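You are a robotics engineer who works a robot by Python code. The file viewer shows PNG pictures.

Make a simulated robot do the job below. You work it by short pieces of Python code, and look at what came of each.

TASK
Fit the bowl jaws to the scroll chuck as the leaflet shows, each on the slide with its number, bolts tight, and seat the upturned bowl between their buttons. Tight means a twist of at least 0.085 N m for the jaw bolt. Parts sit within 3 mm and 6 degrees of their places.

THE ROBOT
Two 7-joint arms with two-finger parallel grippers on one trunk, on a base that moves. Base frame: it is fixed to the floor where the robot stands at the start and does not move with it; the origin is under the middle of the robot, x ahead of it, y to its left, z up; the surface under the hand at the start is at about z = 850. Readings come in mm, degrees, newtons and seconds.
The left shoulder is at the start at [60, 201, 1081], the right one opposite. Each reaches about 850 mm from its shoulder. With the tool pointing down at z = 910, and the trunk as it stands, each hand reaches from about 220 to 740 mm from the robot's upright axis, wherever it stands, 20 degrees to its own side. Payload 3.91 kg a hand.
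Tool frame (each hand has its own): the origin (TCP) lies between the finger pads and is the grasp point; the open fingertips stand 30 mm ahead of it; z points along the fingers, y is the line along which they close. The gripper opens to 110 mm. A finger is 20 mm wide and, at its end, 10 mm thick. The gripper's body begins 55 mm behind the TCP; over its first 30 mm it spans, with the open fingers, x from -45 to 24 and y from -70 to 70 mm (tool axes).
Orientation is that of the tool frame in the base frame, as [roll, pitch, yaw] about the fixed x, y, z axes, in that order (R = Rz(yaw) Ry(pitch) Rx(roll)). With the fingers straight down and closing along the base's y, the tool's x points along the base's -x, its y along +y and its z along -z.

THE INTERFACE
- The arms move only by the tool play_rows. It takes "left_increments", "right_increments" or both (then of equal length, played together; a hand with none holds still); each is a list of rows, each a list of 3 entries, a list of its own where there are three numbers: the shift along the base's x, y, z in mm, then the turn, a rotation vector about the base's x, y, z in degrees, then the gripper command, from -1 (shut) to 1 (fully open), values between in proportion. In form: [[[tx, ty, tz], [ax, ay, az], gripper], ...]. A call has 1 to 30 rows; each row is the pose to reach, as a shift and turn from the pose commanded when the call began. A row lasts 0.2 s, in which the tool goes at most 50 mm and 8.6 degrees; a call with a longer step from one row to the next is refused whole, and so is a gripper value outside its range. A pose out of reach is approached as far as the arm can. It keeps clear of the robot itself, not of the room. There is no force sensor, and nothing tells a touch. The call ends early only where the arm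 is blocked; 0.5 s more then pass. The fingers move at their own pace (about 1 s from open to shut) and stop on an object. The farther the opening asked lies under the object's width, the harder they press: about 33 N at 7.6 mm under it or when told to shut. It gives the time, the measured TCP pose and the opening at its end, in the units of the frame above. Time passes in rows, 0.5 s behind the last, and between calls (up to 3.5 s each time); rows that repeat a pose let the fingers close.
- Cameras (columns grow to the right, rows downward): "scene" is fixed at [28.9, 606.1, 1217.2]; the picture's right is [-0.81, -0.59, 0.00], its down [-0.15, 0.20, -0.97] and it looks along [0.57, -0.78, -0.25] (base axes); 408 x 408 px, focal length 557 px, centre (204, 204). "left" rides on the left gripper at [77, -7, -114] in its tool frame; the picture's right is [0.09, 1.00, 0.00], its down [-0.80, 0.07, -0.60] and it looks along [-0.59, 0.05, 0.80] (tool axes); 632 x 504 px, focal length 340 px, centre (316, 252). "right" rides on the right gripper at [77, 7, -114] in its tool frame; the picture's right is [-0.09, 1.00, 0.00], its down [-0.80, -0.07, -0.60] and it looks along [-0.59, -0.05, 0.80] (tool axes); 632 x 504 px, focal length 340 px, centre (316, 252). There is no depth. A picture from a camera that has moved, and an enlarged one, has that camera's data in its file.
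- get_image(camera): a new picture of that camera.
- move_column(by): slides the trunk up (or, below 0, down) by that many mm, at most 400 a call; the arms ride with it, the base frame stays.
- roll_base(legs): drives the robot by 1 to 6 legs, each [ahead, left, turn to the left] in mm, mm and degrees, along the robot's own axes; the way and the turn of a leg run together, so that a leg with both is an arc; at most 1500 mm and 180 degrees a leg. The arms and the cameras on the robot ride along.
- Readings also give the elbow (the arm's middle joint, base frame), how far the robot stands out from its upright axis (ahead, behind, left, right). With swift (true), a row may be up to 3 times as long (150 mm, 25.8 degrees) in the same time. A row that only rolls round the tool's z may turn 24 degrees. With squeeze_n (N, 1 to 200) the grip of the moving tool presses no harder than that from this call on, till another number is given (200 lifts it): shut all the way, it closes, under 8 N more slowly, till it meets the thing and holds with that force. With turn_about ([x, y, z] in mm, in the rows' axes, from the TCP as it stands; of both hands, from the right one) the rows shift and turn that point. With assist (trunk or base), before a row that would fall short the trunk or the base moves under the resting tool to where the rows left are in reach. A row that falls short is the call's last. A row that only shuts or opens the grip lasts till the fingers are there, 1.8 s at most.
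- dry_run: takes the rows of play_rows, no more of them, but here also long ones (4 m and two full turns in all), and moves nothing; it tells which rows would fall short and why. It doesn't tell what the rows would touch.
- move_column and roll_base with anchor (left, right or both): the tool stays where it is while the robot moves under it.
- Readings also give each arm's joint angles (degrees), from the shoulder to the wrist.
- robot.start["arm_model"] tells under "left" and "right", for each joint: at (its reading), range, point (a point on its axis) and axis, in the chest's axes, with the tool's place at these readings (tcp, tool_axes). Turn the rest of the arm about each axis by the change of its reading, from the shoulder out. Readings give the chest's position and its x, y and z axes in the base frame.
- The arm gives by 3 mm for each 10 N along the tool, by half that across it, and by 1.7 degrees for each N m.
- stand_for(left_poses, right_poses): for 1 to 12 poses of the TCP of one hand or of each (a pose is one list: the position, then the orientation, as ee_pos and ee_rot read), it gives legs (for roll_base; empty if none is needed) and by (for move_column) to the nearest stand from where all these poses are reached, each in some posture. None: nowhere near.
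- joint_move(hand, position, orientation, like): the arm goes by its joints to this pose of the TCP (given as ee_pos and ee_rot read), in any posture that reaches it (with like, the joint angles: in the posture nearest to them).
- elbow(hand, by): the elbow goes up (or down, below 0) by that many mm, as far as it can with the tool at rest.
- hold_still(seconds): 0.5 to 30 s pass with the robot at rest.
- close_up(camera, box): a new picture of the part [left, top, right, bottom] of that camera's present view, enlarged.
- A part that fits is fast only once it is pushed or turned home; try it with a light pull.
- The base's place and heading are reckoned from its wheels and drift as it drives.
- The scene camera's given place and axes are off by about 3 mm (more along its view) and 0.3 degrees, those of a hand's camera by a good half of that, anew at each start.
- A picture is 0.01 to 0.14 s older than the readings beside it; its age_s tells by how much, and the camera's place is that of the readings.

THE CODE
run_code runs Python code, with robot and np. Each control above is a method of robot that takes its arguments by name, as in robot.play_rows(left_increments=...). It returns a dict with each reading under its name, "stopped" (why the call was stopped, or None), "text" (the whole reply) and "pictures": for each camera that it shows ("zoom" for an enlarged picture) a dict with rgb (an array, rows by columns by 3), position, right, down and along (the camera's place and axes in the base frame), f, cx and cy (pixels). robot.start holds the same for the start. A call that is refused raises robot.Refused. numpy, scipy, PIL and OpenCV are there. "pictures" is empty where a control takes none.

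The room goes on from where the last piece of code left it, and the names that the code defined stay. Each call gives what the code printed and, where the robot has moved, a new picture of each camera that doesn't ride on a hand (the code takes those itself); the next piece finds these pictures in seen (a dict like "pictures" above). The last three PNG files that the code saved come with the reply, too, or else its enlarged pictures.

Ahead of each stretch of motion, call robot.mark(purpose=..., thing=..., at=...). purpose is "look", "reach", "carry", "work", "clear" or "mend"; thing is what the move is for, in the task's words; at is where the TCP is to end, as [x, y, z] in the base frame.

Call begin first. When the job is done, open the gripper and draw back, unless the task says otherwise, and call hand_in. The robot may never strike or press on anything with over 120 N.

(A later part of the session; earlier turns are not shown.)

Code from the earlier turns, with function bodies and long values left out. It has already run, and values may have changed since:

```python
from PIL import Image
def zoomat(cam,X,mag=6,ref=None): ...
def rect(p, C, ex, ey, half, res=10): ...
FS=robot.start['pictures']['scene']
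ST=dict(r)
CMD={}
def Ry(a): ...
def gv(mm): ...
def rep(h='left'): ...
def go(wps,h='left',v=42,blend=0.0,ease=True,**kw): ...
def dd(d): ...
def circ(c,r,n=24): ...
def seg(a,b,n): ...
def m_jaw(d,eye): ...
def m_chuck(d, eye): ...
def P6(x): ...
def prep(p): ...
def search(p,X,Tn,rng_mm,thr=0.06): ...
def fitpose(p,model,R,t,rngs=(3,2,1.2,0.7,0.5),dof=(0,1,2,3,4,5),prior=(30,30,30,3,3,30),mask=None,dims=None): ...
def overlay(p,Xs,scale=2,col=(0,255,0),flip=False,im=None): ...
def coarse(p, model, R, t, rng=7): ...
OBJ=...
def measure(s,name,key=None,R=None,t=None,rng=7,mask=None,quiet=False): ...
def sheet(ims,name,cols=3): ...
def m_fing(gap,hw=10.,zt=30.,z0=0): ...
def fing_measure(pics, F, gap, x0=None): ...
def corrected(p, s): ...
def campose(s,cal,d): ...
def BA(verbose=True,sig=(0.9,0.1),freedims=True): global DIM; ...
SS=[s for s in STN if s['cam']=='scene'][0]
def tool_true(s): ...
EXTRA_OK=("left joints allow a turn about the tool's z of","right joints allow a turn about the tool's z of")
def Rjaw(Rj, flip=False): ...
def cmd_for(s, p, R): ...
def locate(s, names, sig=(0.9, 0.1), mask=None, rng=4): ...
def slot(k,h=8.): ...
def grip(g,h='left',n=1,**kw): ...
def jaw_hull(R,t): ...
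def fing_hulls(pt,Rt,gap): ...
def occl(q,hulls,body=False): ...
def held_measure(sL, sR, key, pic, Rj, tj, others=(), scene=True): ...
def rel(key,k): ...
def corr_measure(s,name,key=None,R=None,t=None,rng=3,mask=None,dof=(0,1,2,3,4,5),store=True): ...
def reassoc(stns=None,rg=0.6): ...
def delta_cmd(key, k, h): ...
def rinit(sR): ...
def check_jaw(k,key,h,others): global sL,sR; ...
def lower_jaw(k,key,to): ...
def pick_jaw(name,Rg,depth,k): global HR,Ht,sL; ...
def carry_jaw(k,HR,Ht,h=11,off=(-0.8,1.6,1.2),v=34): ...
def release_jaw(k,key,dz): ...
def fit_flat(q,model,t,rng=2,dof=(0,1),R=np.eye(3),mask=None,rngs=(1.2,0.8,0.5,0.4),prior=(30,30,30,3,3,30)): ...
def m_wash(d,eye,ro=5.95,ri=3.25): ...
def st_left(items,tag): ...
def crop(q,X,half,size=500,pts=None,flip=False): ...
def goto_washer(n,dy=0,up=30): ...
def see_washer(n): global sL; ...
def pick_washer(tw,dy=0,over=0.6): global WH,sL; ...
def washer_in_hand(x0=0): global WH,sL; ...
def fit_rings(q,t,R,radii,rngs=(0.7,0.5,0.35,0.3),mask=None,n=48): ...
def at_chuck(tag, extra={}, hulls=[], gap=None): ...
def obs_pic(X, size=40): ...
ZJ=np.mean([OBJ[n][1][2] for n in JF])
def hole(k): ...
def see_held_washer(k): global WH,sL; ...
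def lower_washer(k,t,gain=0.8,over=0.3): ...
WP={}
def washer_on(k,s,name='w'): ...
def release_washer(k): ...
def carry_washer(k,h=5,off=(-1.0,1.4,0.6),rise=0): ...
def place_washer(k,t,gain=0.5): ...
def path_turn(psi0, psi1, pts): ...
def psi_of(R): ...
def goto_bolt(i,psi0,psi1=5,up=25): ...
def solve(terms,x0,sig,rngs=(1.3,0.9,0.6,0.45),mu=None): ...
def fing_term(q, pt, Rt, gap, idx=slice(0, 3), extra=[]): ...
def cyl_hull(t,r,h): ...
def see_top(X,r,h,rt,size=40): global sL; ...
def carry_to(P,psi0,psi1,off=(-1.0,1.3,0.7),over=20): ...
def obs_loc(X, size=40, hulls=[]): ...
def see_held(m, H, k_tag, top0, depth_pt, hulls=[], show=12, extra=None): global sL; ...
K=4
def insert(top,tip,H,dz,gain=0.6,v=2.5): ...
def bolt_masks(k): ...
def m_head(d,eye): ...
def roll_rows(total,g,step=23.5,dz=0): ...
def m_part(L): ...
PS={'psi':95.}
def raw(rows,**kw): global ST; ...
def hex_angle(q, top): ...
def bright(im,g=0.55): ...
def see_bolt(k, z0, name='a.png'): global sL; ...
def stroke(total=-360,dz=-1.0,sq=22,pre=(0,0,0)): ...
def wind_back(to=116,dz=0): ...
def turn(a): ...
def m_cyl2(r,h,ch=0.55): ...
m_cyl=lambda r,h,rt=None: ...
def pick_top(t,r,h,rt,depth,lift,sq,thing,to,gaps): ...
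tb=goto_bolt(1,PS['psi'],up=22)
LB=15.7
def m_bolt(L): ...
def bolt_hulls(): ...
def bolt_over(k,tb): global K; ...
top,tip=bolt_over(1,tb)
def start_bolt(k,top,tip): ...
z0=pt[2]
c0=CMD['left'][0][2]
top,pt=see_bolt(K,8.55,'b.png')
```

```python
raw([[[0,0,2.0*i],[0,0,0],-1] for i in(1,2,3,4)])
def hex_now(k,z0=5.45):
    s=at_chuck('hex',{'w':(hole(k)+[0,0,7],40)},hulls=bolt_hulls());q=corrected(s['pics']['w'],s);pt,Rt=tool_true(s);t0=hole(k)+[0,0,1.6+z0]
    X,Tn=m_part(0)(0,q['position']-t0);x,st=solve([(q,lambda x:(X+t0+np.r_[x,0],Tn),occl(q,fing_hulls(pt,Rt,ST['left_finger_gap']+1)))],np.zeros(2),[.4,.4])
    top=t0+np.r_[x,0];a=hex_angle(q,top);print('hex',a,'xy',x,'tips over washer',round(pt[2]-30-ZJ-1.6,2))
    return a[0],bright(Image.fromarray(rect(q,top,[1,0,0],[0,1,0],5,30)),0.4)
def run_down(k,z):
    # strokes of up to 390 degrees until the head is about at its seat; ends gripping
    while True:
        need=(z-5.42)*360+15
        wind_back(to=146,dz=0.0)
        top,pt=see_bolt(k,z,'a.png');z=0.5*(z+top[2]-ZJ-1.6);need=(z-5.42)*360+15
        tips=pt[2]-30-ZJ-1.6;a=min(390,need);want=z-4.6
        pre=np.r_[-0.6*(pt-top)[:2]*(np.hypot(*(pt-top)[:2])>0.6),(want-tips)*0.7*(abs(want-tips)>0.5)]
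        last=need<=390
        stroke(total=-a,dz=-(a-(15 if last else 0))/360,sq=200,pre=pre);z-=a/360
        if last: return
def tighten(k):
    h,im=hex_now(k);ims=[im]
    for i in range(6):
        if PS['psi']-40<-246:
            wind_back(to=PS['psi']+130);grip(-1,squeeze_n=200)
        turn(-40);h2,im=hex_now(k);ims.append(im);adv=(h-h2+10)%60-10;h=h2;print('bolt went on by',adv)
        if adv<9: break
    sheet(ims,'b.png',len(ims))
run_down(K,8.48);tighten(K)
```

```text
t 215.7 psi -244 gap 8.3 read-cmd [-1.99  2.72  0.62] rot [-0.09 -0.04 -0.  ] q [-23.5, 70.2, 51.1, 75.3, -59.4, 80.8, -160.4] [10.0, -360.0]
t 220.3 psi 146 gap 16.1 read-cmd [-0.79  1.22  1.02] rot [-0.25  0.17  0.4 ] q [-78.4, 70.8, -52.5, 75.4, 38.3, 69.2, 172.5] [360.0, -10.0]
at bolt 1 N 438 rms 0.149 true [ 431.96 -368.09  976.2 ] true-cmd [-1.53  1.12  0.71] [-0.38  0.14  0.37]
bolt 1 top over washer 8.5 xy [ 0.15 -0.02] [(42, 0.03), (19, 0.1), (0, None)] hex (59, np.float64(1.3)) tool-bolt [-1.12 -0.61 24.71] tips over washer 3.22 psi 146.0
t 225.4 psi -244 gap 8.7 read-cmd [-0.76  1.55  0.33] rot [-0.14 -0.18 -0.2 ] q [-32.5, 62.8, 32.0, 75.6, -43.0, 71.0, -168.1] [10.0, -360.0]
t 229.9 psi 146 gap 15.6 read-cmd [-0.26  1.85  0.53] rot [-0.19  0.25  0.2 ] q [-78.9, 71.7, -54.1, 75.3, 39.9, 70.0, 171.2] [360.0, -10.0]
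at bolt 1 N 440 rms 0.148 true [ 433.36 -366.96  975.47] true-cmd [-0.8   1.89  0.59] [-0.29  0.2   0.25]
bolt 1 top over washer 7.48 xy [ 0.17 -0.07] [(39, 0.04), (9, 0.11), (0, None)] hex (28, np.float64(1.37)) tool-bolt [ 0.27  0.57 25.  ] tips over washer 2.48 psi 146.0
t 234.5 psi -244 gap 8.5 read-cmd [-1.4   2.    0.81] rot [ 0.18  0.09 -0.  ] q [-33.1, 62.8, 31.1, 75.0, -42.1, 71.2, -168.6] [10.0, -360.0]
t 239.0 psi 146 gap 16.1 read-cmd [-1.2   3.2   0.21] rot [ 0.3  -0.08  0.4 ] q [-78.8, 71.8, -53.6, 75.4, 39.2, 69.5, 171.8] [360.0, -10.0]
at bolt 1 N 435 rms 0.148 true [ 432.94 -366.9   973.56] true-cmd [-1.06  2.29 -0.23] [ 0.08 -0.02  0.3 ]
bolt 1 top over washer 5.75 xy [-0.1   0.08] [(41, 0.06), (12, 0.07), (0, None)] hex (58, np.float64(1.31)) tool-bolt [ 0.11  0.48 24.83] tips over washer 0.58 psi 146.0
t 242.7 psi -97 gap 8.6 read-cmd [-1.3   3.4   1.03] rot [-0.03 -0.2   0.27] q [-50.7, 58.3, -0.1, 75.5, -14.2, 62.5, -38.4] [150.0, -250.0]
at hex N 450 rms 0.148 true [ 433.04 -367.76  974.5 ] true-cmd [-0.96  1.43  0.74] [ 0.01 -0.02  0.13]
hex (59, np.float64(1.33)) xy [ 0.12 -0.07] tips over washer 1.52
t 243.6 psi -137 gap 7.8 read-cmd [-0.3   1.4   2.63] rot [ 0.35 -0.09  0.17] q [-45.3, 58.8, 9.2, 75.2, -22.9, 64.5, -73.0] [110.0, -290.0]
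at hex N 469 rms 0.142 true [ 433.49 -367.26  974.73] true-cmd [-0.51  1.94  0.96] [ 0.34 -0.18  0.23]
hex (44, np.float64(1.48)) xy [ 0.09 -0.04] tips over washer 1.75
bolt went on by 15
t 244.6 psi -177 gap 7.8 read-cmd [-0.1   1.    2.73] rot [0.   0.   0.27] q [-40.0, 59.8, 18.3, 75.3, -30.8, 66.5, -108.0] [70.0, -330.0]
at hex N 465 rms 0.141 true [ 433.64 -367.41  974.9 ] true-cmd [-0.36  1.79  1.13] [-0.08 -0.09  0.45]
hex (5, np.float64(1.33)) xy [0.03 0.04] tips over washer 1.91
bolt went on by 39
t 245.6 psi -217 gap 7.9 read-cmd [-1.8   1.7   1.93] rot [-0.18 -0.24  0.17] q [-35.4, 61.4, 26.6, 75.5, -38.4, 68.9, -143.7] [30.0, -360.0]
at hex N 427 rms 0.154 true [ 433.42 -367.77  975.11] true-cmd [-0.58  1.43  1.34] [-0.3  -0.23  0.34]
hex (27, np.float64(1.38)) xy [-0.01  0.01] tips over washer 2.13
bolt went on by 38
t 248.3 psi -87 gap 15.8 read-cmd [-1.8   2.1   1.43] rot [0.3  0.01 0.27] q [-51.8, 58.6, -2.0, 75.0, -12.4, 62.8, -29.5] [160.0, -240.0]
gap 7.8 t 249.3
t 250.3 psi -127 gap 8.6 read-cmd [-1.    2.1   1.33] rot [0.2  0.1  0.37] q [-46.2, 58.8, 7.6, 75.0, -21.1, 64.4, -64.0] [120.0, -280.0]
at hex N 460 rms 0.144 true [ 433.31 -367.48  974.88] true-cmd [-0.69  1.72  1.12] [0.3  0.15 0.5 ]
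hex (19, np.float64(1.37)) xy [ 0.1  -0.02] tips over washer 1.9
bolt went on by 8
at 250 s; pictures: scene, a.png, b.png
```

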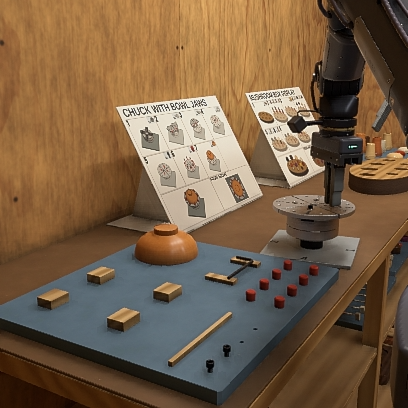

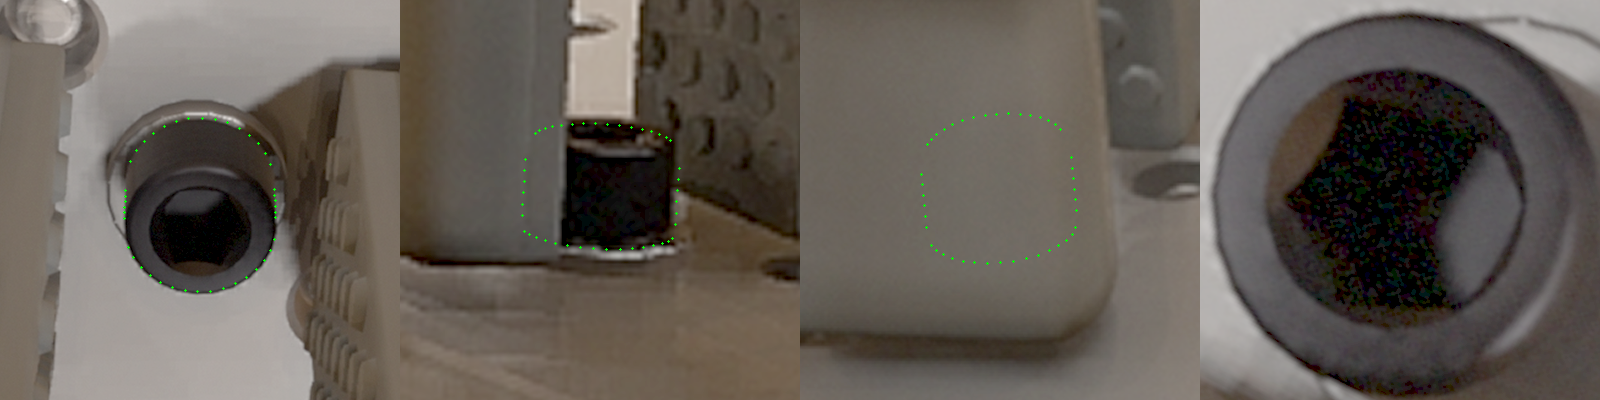

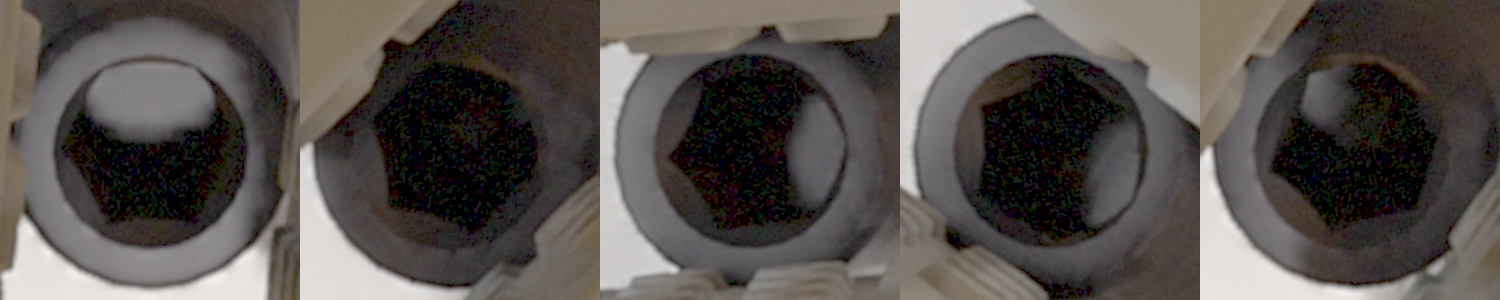

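```python
def let_go_bolt(k):
    robot.mark(purpose='clear',thing='jaw bolt',at=(CMD['left'][0]+[0,0,25]).tolist())
    grip(gv(18));h,im=hex_now(k);HEX[k]=h
HEX={4:35}
let_go_bolt(1)
tb=goto_bolt(2,PS['psi'],up=22)
Image.open('a.png').save('c.png')
qr=obs_loc(OBJ['chuck'][1]+[0,0,10],80);Image.fromarray(qr['rgb']).rotate(180).resize((1264,1008)).save('b.png')
```

```text
gap 17.6 t 251.1
at hex N 462 rms 0.152 true [ 433.92 -367.47  973.69] true-cmd [-0.08  1.72 -0.07] [0.23 0.07 0.18]
hex (11, np.float64(1.29)) xy [0.09 0.01] tips over washer 0.71
left t 256.4 cmd [362.02  99.33 914.05] cam-tcp [-0.29  1.55  1.76] rot [0.15 0.32 0.07] read [-1.72  2.07  2.25] gap 21.7 q [-21.0, 19.6, -39.4, 130.8, -14.8, 29.2, 1.5] trunk [-525.0, 65.0]
shift [-0.22 -0.05  0.04 -0.01  0.33] [(46, 0.08), (15, 0.05), (20, 0.03)] part [360.71 101.16 881.15] tool [360.72 100.91 915.62] true-cmd [-1.3   1.58  1.57]
at 256 s; pictures: scene, a.png, c.png, b.png
```

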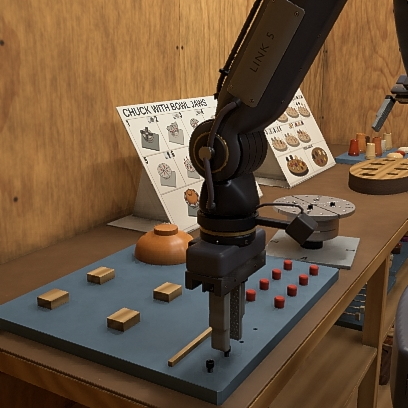

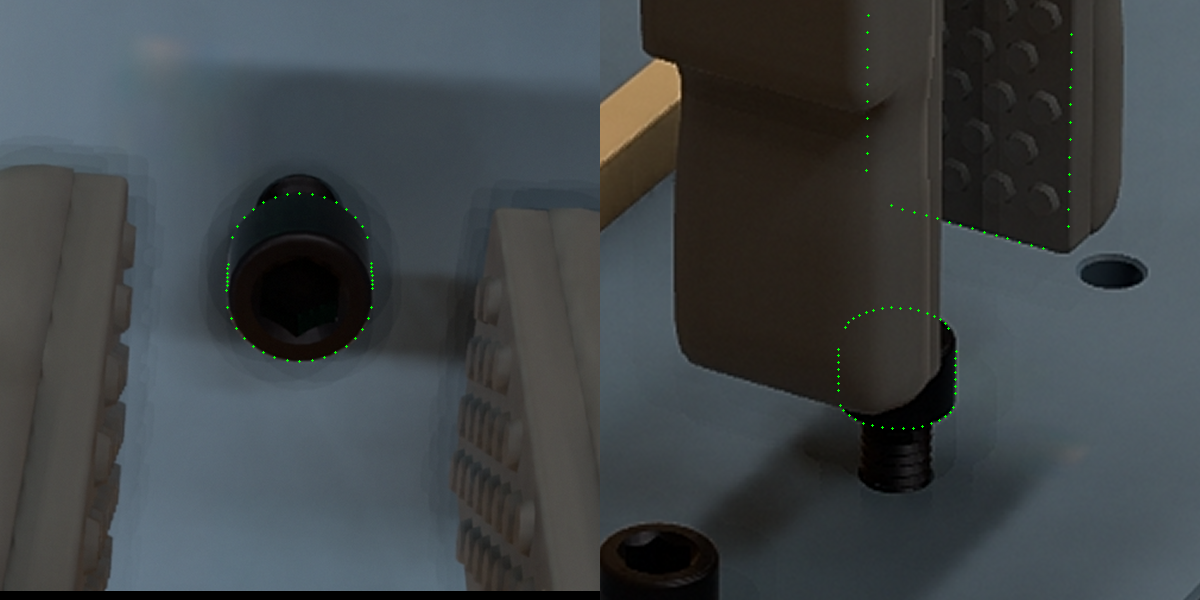

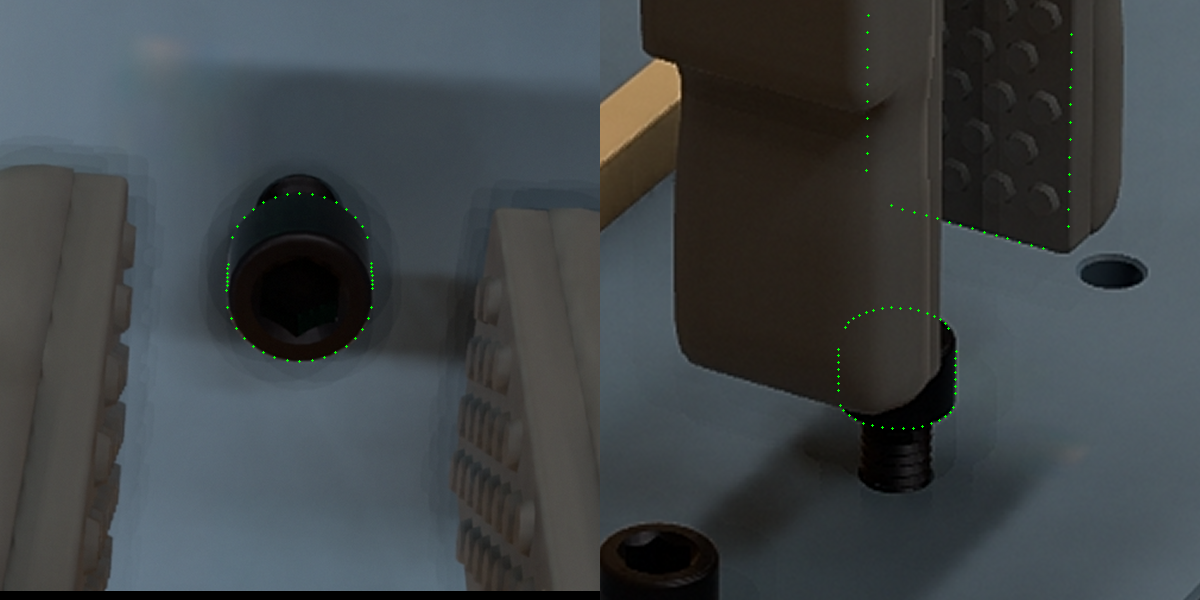

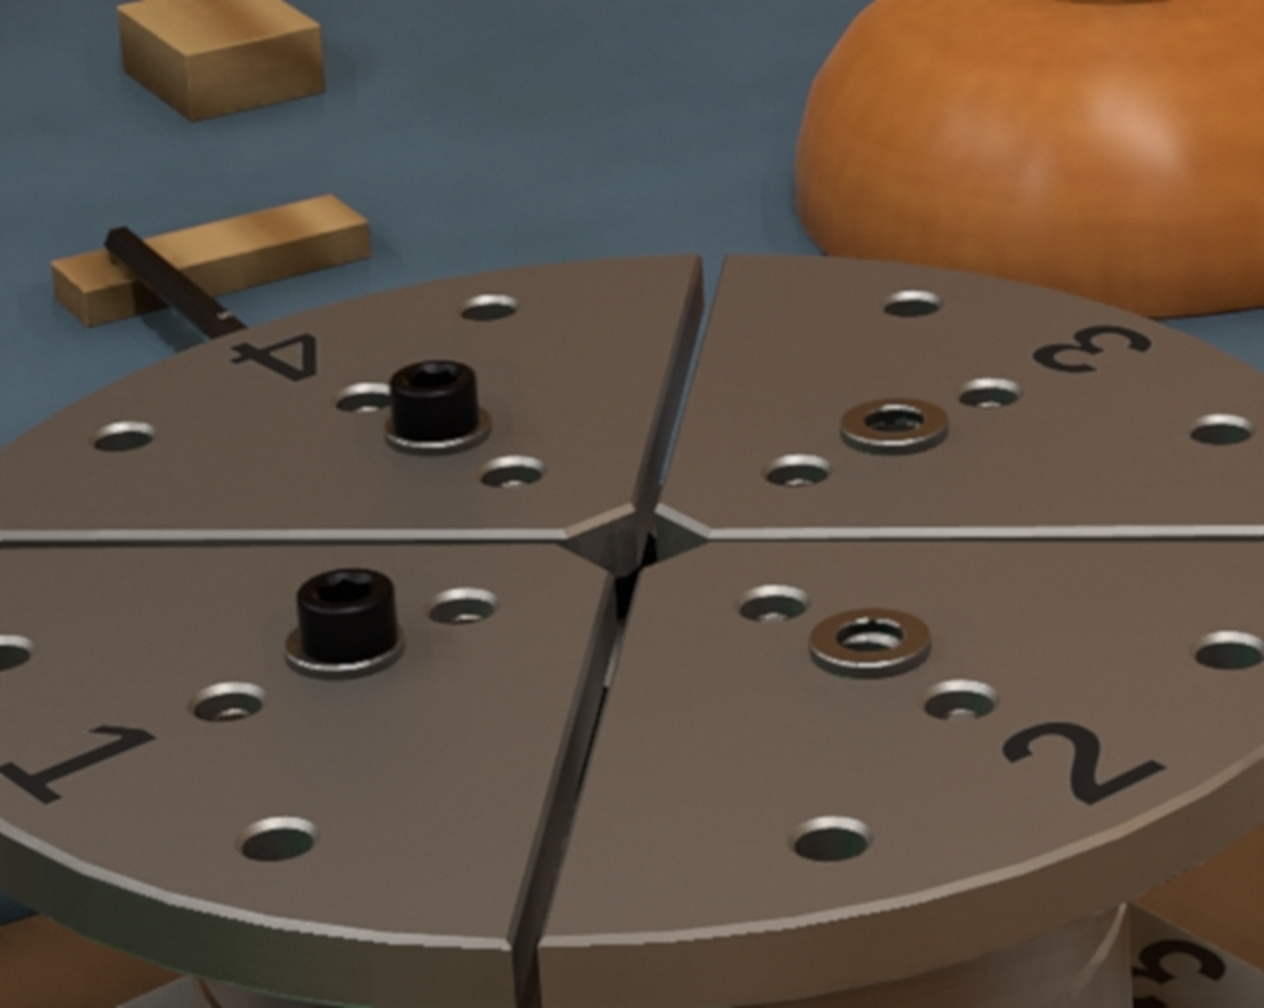

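```python
def heights(ks,name='c.png'):
    ims=[]
    for k in ks:
        H=hole(k)+[0,0,1.6];t0=H+[0,0,5.5];qs=corrected(zoomat('scene',t0,6,FS),SS);qr=obs_loc(t0,45,bolt_hulls());m=m_cyl2(4.87,5.4)
        def term(qq):
            X,Tn=m(0,qq['position']-t0);k_=X[:,2]>-5.35;X,Tn=X[k_],Tn[k_];return (qq,lambda x:(X+t0+x,Tn),None)
        terms=[term(qs),term(qr)];x,st=solve(terms,np.zeros(3),[.1,.1,1]);print('bolt',k,'top over washer',round(5.5+x[2],2),x[:2],st)
        ims+=[bright(crop(qq,t0-[0,0,3],10,380,f(x)[0],i==1)) for i,(qq,f,_) in enumerate(terms)]
    sheet(ims,name,4)
heights([4,1])
top,tip=bolt_over(3,tb)
```

```text
bolt 4 top over washer 5.33 [ 0.01 -0.23] [(29, 0.08), (30, 0.08)]
bolt 1 top over washer 5.37 [ 0.24 -0.01] [(30, 0.07), (30, 0.08)]
left t 257.5 cmd [362.01  99.51 904.37] cam-tcp [-1.12  2.07  1.5 ] rot [0.11 0.5  0.05] read [-2.21  2.49  2.63] gap 21.7 q [-19.3, 21.4, -38.5, 131.0, -13.9, 27.0, 0.6] trunk [-525.0, 65.0]
shift [ 0.3  -0.04  0.76 -0.01  0.08] [(46, 0.05), (7, 0.04), (19, 0.02)] part [360.7  101.25 881.15] tool [360.88 101.34 906.66] true-cmd [-1.13  1.83  2.28]
grip error [0.18 0.09 0.71]
gap 8.5 t 259.0
left t 260.9 cmd [362.01  99.51 924.37] cam-tcp [-1.23  1.35  1.03] rot [0.02 0.16 0.03] read [0.09 0.79 1.83] gap 8.5 q [-22.5, 17.2, -40.0, 130.6, -15.9, 31.5, 2.6] trunk [-525.0, 65.0]
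left t 265.7 cmd [ 502.88 -349.75  992.78] cam-tcp [-1.33  1.09  1.31] rot [ 0.12 -0.06  0.19] read [-1.28  2.25  2.22] gap 8.5 q [-64.4, 68.0, -42.3, 63.9, 24.7, 71.8, 145.4] trunk [-525.0, 65.0]
at bolt over 3 N 438 rms 0.152 true [ 501.34 -347.91  992.86] true-cmd [-1.54  1.84  0.08] [-0.26 -0.07  0.31]
fit [-0.   -0.11 -0.64 -0.38 -0.03] [(46, 0.03), (61, 0.15), (38, 0.11)] in hand [ 0.1   0.05 25.34] top-H [-0.81  0.21 24.54] tip-H [-0.8   0.07  2.84] gap 8.5
at 266 s; pictures: scene, c.png, a.png
```

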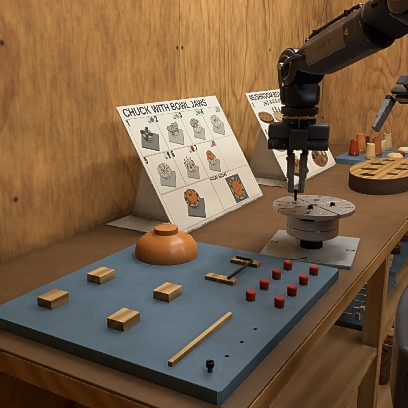

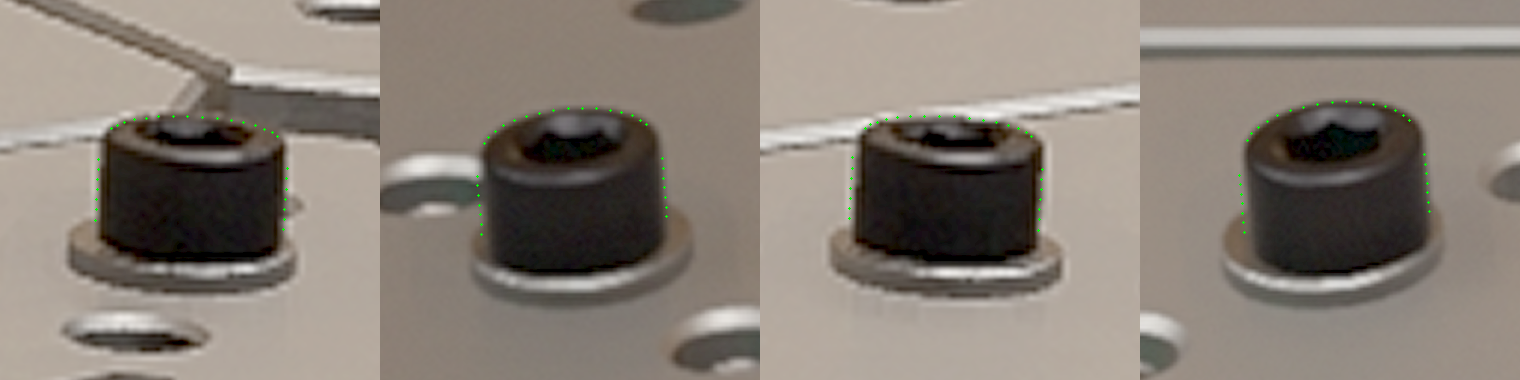

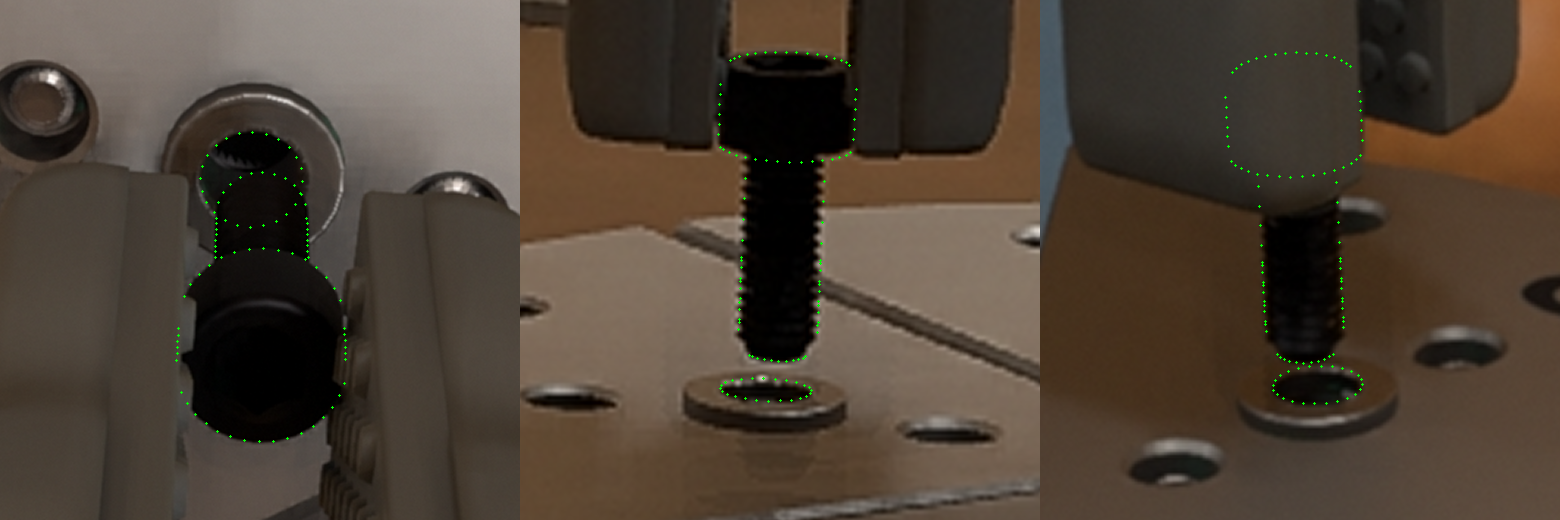

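```python
print(ST.get(EXTRA_OK[0]))
def start_bolt(k,top,tip):
    Hc=hole(k)+[0,0,1.6];H=0.5*(WP[k]+Hc);z=top[2]-Hc[2]
    insert(top,tip,H,z-18.5,gain=0.5)
    top,tip=see_held(m_part(11),Hc,'bolt entered',24.8,16,hulls=bolt_hulls(),show=14)
    z=top[2]-Hc[2];assert z<20.2
    e=(top+tip)/2-Hc;p0,R0_=CMD['left'];p1=p0-0.55*np.r_[e[:2],0]
    go([(p1-[0,0,z-10.5+1.2],R0_,None,2.5)])
    top,pt=see_bolt(k,10.5,'b.png');assert top[2]-Hc[2]<11.3
    robot.mark(purpose='work',thing='jaw bolt',at=(hole(k)+[0,0,32]).tolist())
    raw(roll_rows(-360,-1,dz=-0.9))
    return see_bolt(k,9.5,'c.png')
top,pt=start_bolt(K,top,tip)
```

```text
[360.0, -40.0]
left t 267.1 cmd [ 503.31 -349.74  986.74] cam-tcp [-0.88  1.89 -0.96] rot [0.13 0.05 0.2 ] read [-1.31  2.04 -0.44] gap 8.5 q [-64.1, 68.5, -42.1, 64.2, 24.8, 71.1, 145.2] trunk [-525.0, 65.0]
at bolt entered N 431 rms 0.15 true [ 502.37 -347.34  986.11] true-cmd [-0.93  2.4  -0.63] [0.08 0.08 0.26]
fit [ 0.06 -0.32 -0.43  2.85 -0.1 ] [(19, 0.02), (35, 0.12), (8, 0.11)] in hand [ 0.31  0.08 25.23] top-H [ 0.13  0.45 17.89] tip-H [0.15 1.25 1.91] gap 8.5
left t 268.4 cmd [ 503.23 -350.2   978.15] cam-tcp [-1.12  2.05  1.01] rot [ 0.19 -0.08  0.1 ] read [-0.63  0.9   0.75] gap 8.5 q [-64.0, 69.0, -41.8, 64.7, 25.0, 70.1, 145.1] trunk [-525.0, 65.0]
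at bolt 3 N 412 rms 0.153 true [ 502.18 -348.04  978.84] true-cmd [-1.05  2.17  0.69] [0.   0.02 0.26]
bolt 3 top over washer 10.31 xy [-0.02 -0.15] [(23, 0.02), (38, 0.12), (0, None)] hex (56, np.float64(1.4)) tool-bolt [-0.08  0.18 25.54] tips over washer 5.86 psi 116.0
t 272.4 psi -244 gap 8.5 read-cmd [-2.43  1.2   2.25] rot [-0.05 -0.13 -0.3 ] q [-21.8, 71.0, 47.1, 64.9, -57.7, 82.4, -172.7] [0.0, -360.0]
at bolt 3 N 413 rms 0.156 true [ 502.17 -347.89  977.9 ] true-cmd [-1.06  2.31  0.65] [-0.23 -0.1  -0.13]
bolt 3 top over washer 9.3 xy [-0.04 -0.09] [(22, 0.03), (38, 0.13), (0, None)] hex (56, np.float64(1.46)) tool-bolt [-0.06  0.26 25.62] tips over washer 4.92 psi -244.0
at 272 s; pictures: scene, a.png, b.png, c.png
```

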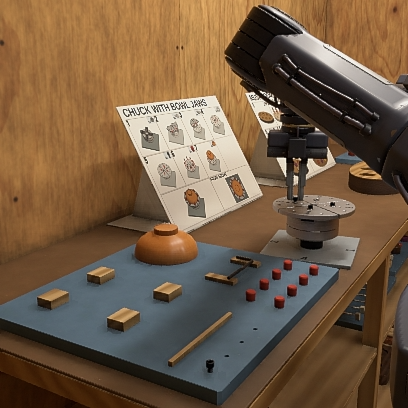

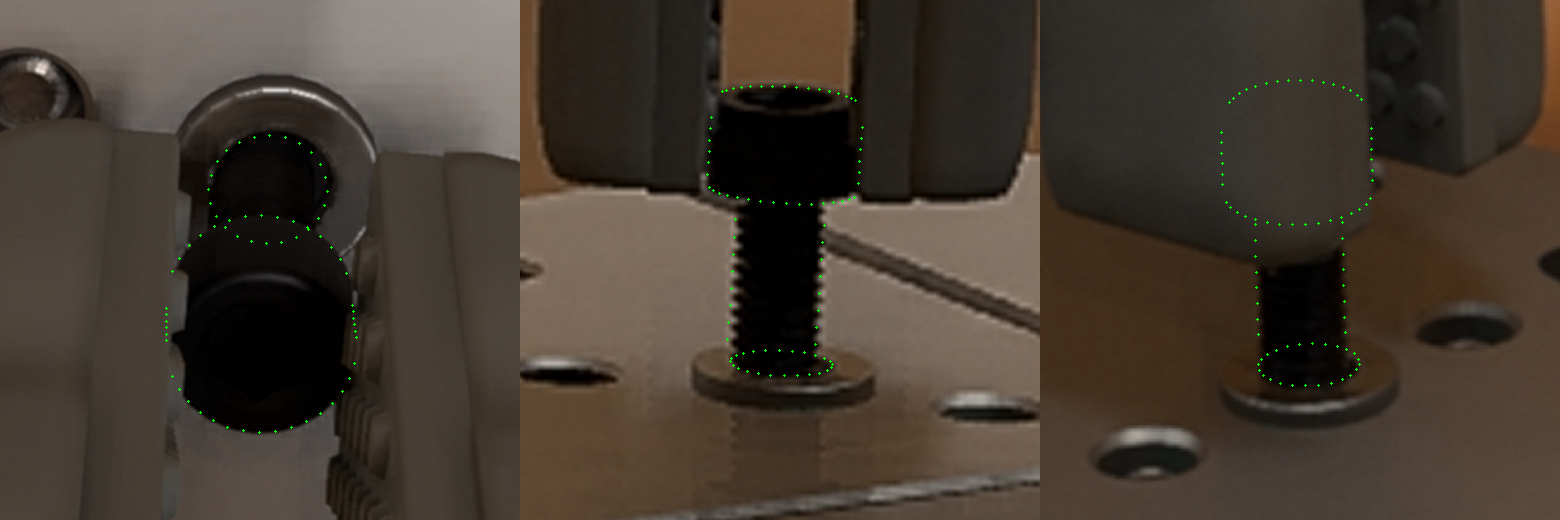

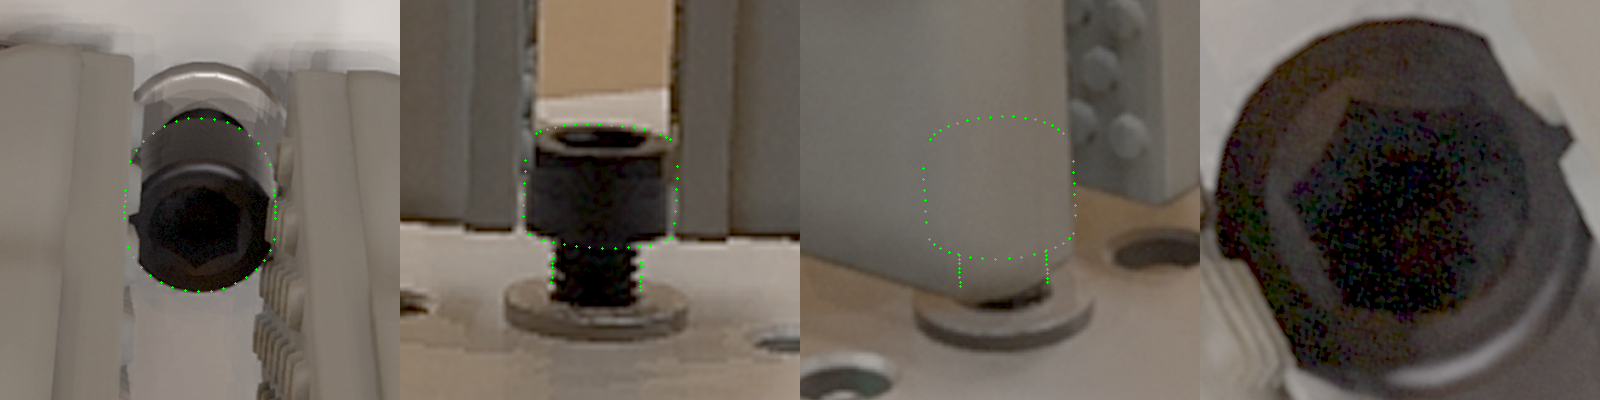

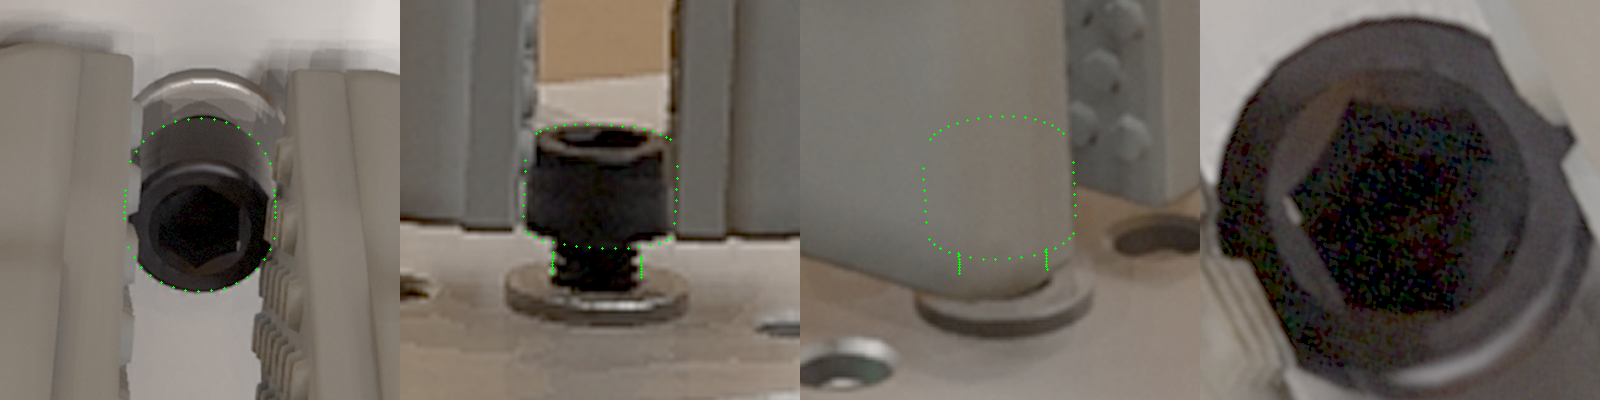

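```python
def run_down(k,z,pt):
    H=hole(k)+[0,0,1.6]
    while True:
        need=(z-5.37)*360;last=need<=300;a=min(390,need)
        tips=pt[2]-30-H[2];want=z-4.7
        wind_back(to=146,dz=float(np.clip(want-tips,-1,1)))
        s=at_chuck('regrip',{},hulls=bolt_hulls()+[cyl_hull(H+[0,0,z],7,z)]);pt,Rt=tool_true(s);e=pt-H-[0,0,30+want]
        pre=-0.55*np.r_[e[:2]*(np.hypot(*e[:2])>0.8),e[2]*(abs(e[2])>0.7)]
        stroke(total=-a,dz=-a/360,sq=200,pre=pre);z-=a/360
        if last: return
        top,pt=see_bolt(k,z,'a.png');zm=top[2]-H[2];print('counted',round(z,2),'measured',round(zm,2));assert abs(zm-z)<0.5
def tighten(k):
    h,im=hex_now(k);ims=[im]
    for i in range(6):
        if PS['psi']-40<-245:
            wind_back(to=PS['psi']+120);grip(-1,squeeze_n=200)
        turn(-40);h2,im=hex_now(k);ims.append(im);adv=(h-h2+10)%60-10;h=h2;print('bolt went on by',adv)
        if adv<12: break
    sheet(ims,'b.png',len(ims))
run_down(K,9.33,pt);tighten(K)
```

```text
t 277.1 psi 146 gap 16.4 read-cmd [-2.83  1.1   2.74] rot [ 0.08 -0.06  0.3 ] q [-65.8, 70.5, -46.2, 64.9, 29.6, 71.0, 172.8] [360.0, -10.0]
at regrip N 379 rms 0.153 true [ 501.51 -348.68  978.19] true-cmd [-1.72  1.52  1.23] [0.04 0.03 0.39]
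t 282.1 psi -244 gap 8.6 read-cmd [-1.25  0.67  0.22] rot [-0.05 -0.13 -0.3 ] q [-21.9, 70.8, 46.7, 65.0, -57.4, 82.1, -172.8] [0.0, -360.0]
at bolt 3 N 398 rms 0.151 true [ 502.28 -348.17  976.58] true-cmd [-1.37  1.7   0.7 ] [-0.3  -0.08 -0.11]
bolt 3 top over washer 8.17 xy [-0.03 -0.06] [(24, 0.02), (21, 0.12), (0, None)] hex (29, np.float64(1.57)) tool-bolt [ 0.04 -0.04 25.43] tips over washer 3.6 psi -244.0
counted 8.25 measured 8.17
t 286.7 psi 146 gap 15.8 read-cmd [0.45 2.07 0.38] rot [ 0.06  0.08 -0.  ] q [-65.4, 70.6, -45.6, 64.8, 29.2, 70.7, 172.7] [360.0, -10.0]
at regrip N 375 rms 0.157 true [ 502.87 -348.02  976.05] true-cmd [-0.78  1.85  0.23] [0.02 0.14 0.1 ]
t 291.6 psi -244 gap 8.3 read-cmd [-2.05  1.37  0.96] rot [ 0.05  0.13 -0.2 ] q [-21.6, 71.2, 47.2, 65.0, -57.9, 82.2, -172.7] [0.0, -360.0]
at bolt 3 N 405 rms 0.15 true [ 502.22 -347.88  975.13] true-cmd [-1.43  1.98  0.39] [-0.08  0.15  0.01]
bolt 3 top over washer 7.03 xy [-0.03 -0.08] [(21, 0.02), (21, 0.17), (0, None)] hex (59, np.float64(1.46)) tool-bolt [-0.03  0.27 25.12] tips over washer 2.15 psi -244.0
counted 7.16 measured 7.03
t 296.5 psi 146 gap 16.4 read-cmd [-1.75  0.97  0.95] rot [0.06 0.08 0.4 ] q [-65.7, 70.8, -46.2, 64.9, 29.8, 70.7, 172.8] [360.0, -10.0]
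at regrip N 376 rms 0.157 true [ 502.18 -348.66  975.58] true-cmd [-1.47  1.21  0.53] [0.01 0.03 0.43]
t 301.3 psi -244 gap 8.8 read-cmd [-1.05  1.57  0.93] rot [ 0.  -0.  -0.2] q [-21.8, 71.1, 46.8, 65.0, -57.6, 82.1, -172.6] [0.0, -360.0]
at bolt 3 N 397 rms 0.152 true [ 502.18 -347.95  973.71] true-cmd [-1.47  1.91 -0.26] [-0.17  0.1  -0.01]
bolt 3 top over washer 5.94 xy [-0.03 -0.13] [(22, 0.04), (23, 0.09), (0, None)] hex (32, np.float64(1.58)) tool-bolt [-0.07  0.25 24.79] tips over washer 0.73 psi -244.0
counted 6.08 measured 5.94
t 306.0 psi 146 gap 15.8 read-cmd [-1.05  1.07  0.48] rot [-0.36  0.    0.3 ] q [-65.6, 70.7, -45.9, 65.2, 29.9, 70.2, 172.5] [360.0, -10.0]
at regrip N 369 rms 0.161 true [ 502.2  -348.71  974.86] true-cmd [-1.45  1.15  0.24] [-0.33  0.01  0.43]
t 309.2 psi -110 gap 7.4 read-cmd [-1.55  2.37  1.49] rot [-0.09  0.03  0.1 ] q [-39.3, 62.5, 8.8, 64.9, -23.7, 69.1, -53.4] [130.0, -260.0]
at hex N 339 rms 0.153 true [ 502.26 -348.38  974.98] true-cmd [-1.39  1.49  1.06] [ 0.15 -0.17  0.38]
hex (9, np.float64(1.45)) xy [ 0.01 -0.28] tips over washer 2.0
t 310.4 psi -150 gap 7.5 read-cmd [-1.45  2.27  1.49] rot [0.  0.  0.3] q [-35.3, 63.4, 16.8, 64.8, -30.9, 71.1, -89.5] [90.0, -300.0]
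at hex N 315 rms 0.136 true [ 502.37 -348.29  975.03] true-cmd [-1.28  1.57  1.11] [ 0.15 -0.05  0.48]
hex (32, np.float64(1.62)) xy [ 0.02 -0.16] tips over washer 2.04
bolt went on by 37
t 311.5 psi -190 gap 8.5 read-cmd [-0.45  1.57  1.49] rot [ 0.08 -0.12  0.2 ] q [-31.5, 64.6, 24.4, 64.9, -37.8, 73.1, -126.4] [50.0, -340.0]
at hex N 349 rms 0.156 true [ 503.21 -348.37  975.1 ] true-cmd [-0.44  1.5   1.19] [ 0.02 -0.12  0.22]
hex (16, np.float64(1.56)) xy [ 0.   -0.11] tips over washer 2.12
bolt went on by 16
t 312.4 psi -230 gap 7.8 read-cmd [-1.55  0.27  0.69] rot [ 0.  -0.   0.2] q [-28.3, 66.1, 31.3, 65.0, -43.8, 75.4, -163.5] [10.0, -360.0]
at hex N 387 rms 0.154 true [ 501.97 -347.79  975.04] true-cmd [-1.68  2.08  1.12] [-0.13  0.03  0.34]
hex (15, np.float64(1.55)) xy [-0.04 -0.02] tips over washer 2.06
bolt went on by 1
at 312 s; pictures: scene, a.png, b.png
```

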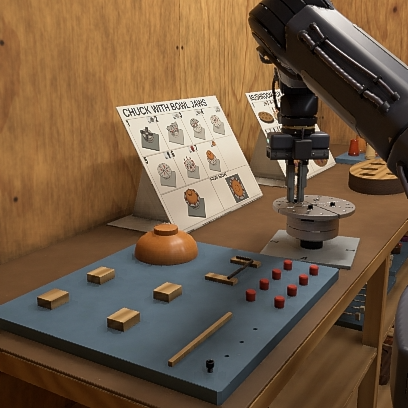

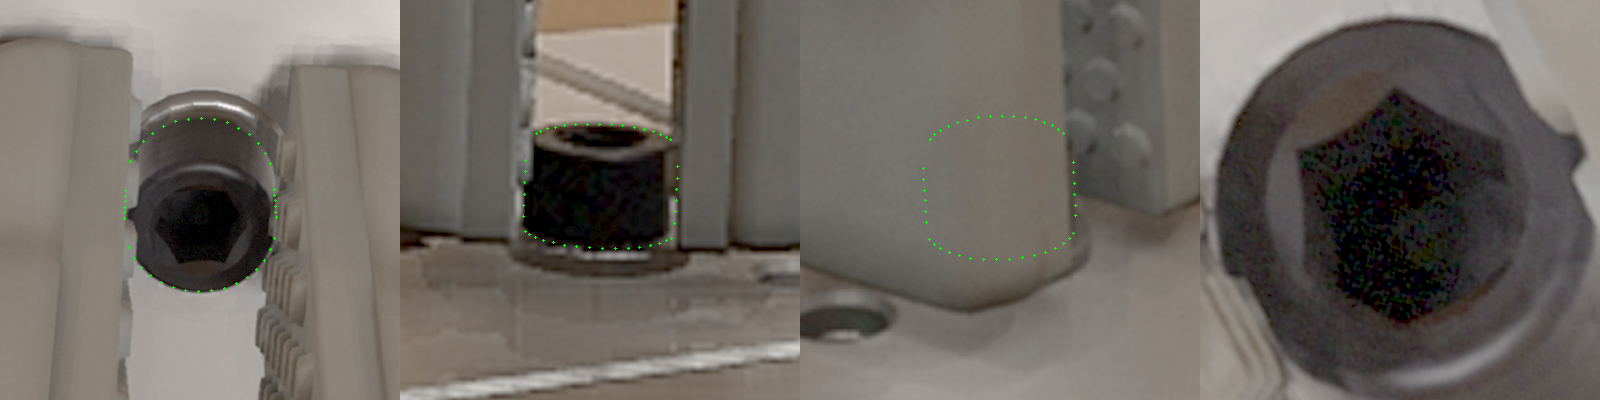

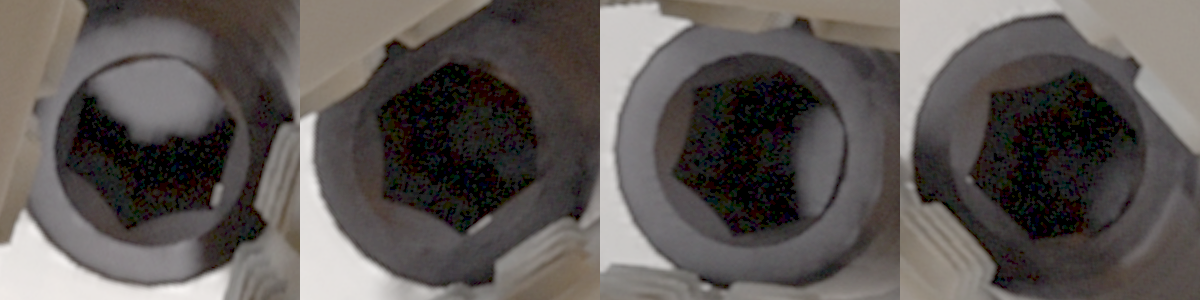

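```python
let_go_bolt(3)
tb=goto_bolt(3,PS['psi'],up=22)
heights([3])
top,tip=bolt_over(2,tb)
print(ST.get(EXTRA_OK[0]))
```

```text
gap 17.7 t 313.2
at hex N 361 rms 0.152 true [ 502.73 -348.05  974.09] true-cmd [-0.92  1.81  0.18] [0.04 0.13 0.08]
hex (16, np.float64(1.46)) xy [ 0.1  -0.16] tips over washer 1.11
left t 322.2 cmd [358.17 139.07 914.05] cam-tcp [-1.21  2.68  0.71] rot [-0.18  0.3   0.17] read [-0.57  2.03  0.15] gap 21.8 q [0.4, 15.4, -24.0, 128.6, -23.6, 31.6, 1.4] trunk [-525.0, 65.0]
shift [0.08 0.01 0.28 0.01 0.42] [(46, 0.08), (15, 0.09), (21, 0.05)] part [356.87 140.99 881.15] tool [357.12 141.05 915.12] true-cmd [-1.05  1.97  1.08]
bolt 3 top over washer 5.25 [ 0.09 -0.03] [(30, 0.07), (30, 0.12)]
left t 323.2 cmd [357.99 139.04 904.87] cam-tcp [-2.22  2.92  1.61] rot [-0.12  0.29  0.16] read [-1.59  1.16  1.23] gap 21.8 q [1.0, 17.1, -24.1, 129.0, -23.6, 29.5, 1.4] trunk [-525.0, 65.0]
shift [-0.1  -0.37  0.82  0.21  0.09] [(46, 0.04), (0, None), (21, 0.01)] part [357.08 141.09 881.15] tool [356.25 140.52 906.97] true-cmd [-1.74  1.48  2.1 ]
grip error [-0.83 -0.57  1.02]
gap 8.6 t 324.9
left t 326.0 cmd [358.49 139.38 924.26] cam-tcp [-0.95  1.83  1.81] rot [0.06 0.11 0.14] read [-0.29  1.42  0.24] gap 8.6 q [-0.8, 13.4, -24.0, 128.3, -24.0, 34.0, 2.1] trunk [-525.0, 65.0]
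left t 330.9 cmd [ 478.7  -393.68  992.78] cam-tcp [-2.41 -0.36  0.04] rot [0.02 0.28 0.18] read [-2.    0.68  1.32] gap 8.6 q [-59.8, 66.8, -23.2, 59.1, 8.4, 71.5, 159.7] trunk [-525.0, 65.0]
at bolt over 2 N 297 rms 0.142 true [ 477.19 -392.15  993.03] true-cmd [-1.51  1.53  0.25] [-0.31  0.1   0.37]
fit [-0.28  0.53  0.29 -1.03 -0.72] [(46, 0.04), (60, 0.17), (34, 0.08)] in hand [-0.6   0.02 24.4 ] top-H [-1.14  0.52 25.64] tip-H [-0.86  0.13  3.94] gap 8.6
[360.0, -30.0]
at 331 s; pictures: scene, c.png, a.png
```

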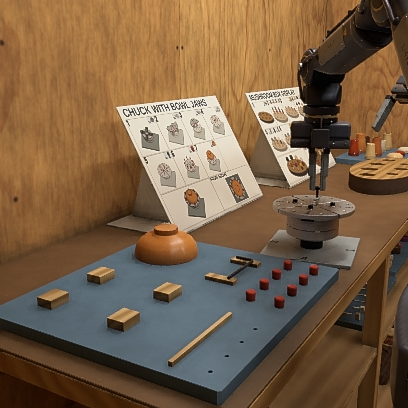

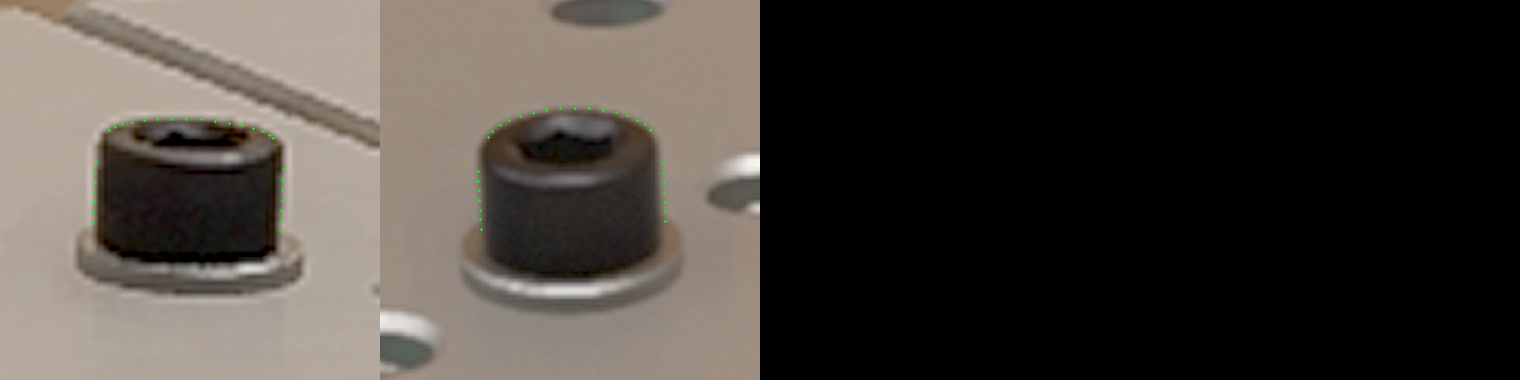

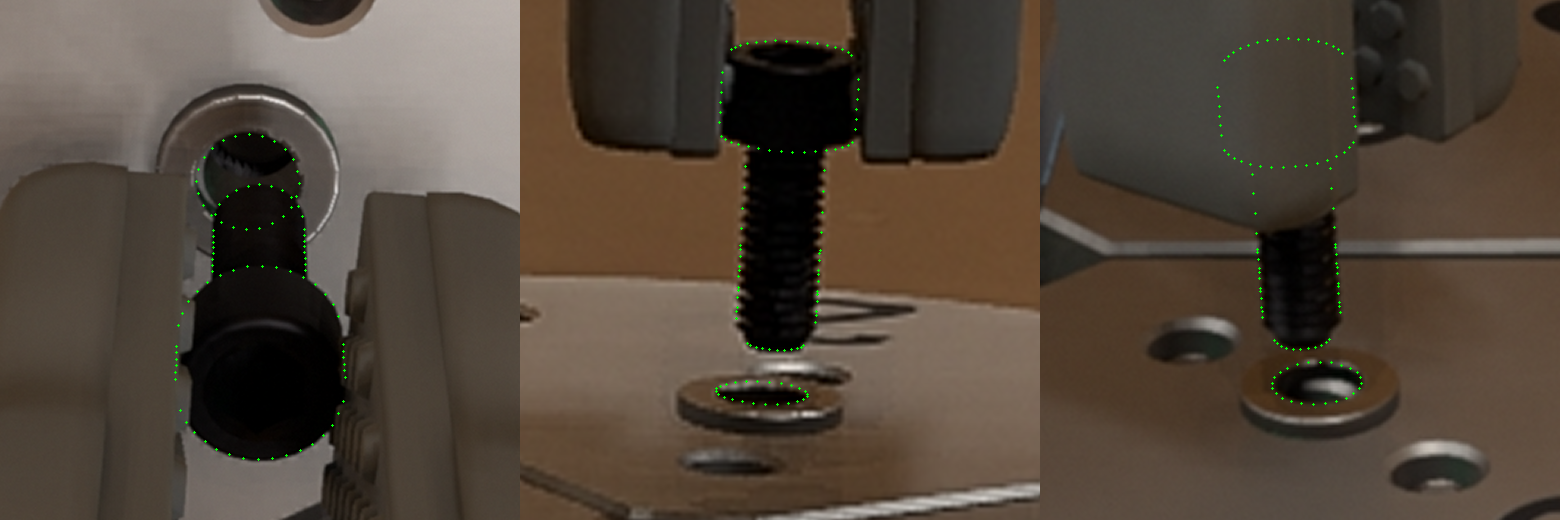

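```python
top,pt=start_bolt(K,top,tip)
```

```text
left t 332.1 cmd [ 479.01 -393.77  985.64] cam-tcp [-1.96  1.51  0.67] rot [-0.07  0.27  0.23] read [-1.61  0.67  0.26] gap 8.6 q [-59.6, 67.3, -23.2, 59.3, 8.5, 70.7, 159.6] trunk [-525.0, 65.0]
at bolt entered N 278 rms 0.145 true [ 478.07 -392.27  986.76] true-cmd [-0.94  1.5   1.12] [-0.36  0.09  0.36]
fit [-0.15  0.29  0.74  0.47 -0.01] [(19, 0.02), (32, 0.14), (4, 0.06)] in hand [-0.32  0.01 24.05] top-H [ 0.53  0.02 19.72] tip-H [0.53 0.15 3.72] gap 8.6
left t 333.4 cmd [ 478.72 -393.82  975.22] cam-tcp [-2.48  1.    2.59] rot [-0.1   0.18  0.22] read [-2.32  1.42  2.98] gap 8.6 q [-59.5, 67.8, -23.1, 60.1, 8.7, 69.5, 159.4] trunk [-525.0, 65.0]
at bolt 2 N 262 rms 0.154 true [ 477.3  -392.12  977.93] true-cmd [-1.42  1.7   2.71] [-0.45  0.1   0.31]
bolt 2 top over washer 10.25 xy [-0.11 -0.11] [(24, 0.05), (37, 0.17), (0, None)] hex (49, np.float64(1.53)) tool-bolt [ 0.06  0.15 24.69] tips over washer 4.95 psi 116.0
t 337.3 psi -244 gap 8.7 read-cmd [-1.62  1.52  2.08] rot [-0.31 -0.04  0.4 ] q [-29.2, 72.8, 43.2, 60.7, -53.9, 81.2, -170.2] [0.0, -360.0]
at bolt 2 N 258 rms 0.139 true [ 477.15 -391.93  976.83] true-cmd [-1.57  1.89  2.51] [-0.73 -0.23  0.53]
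bolt 2 top over washer 9.24 xy [-0.12 -0.1 ] [(23, 0.04), (37, 0.18), (0, None)] hex (51, np.float64(1.5)) tool-bolt [-0.08  0.33 24.61] tips over washer 3.85 psi -244.0
at 337 s; pictures: scene, a.png, b.png, c.png
```

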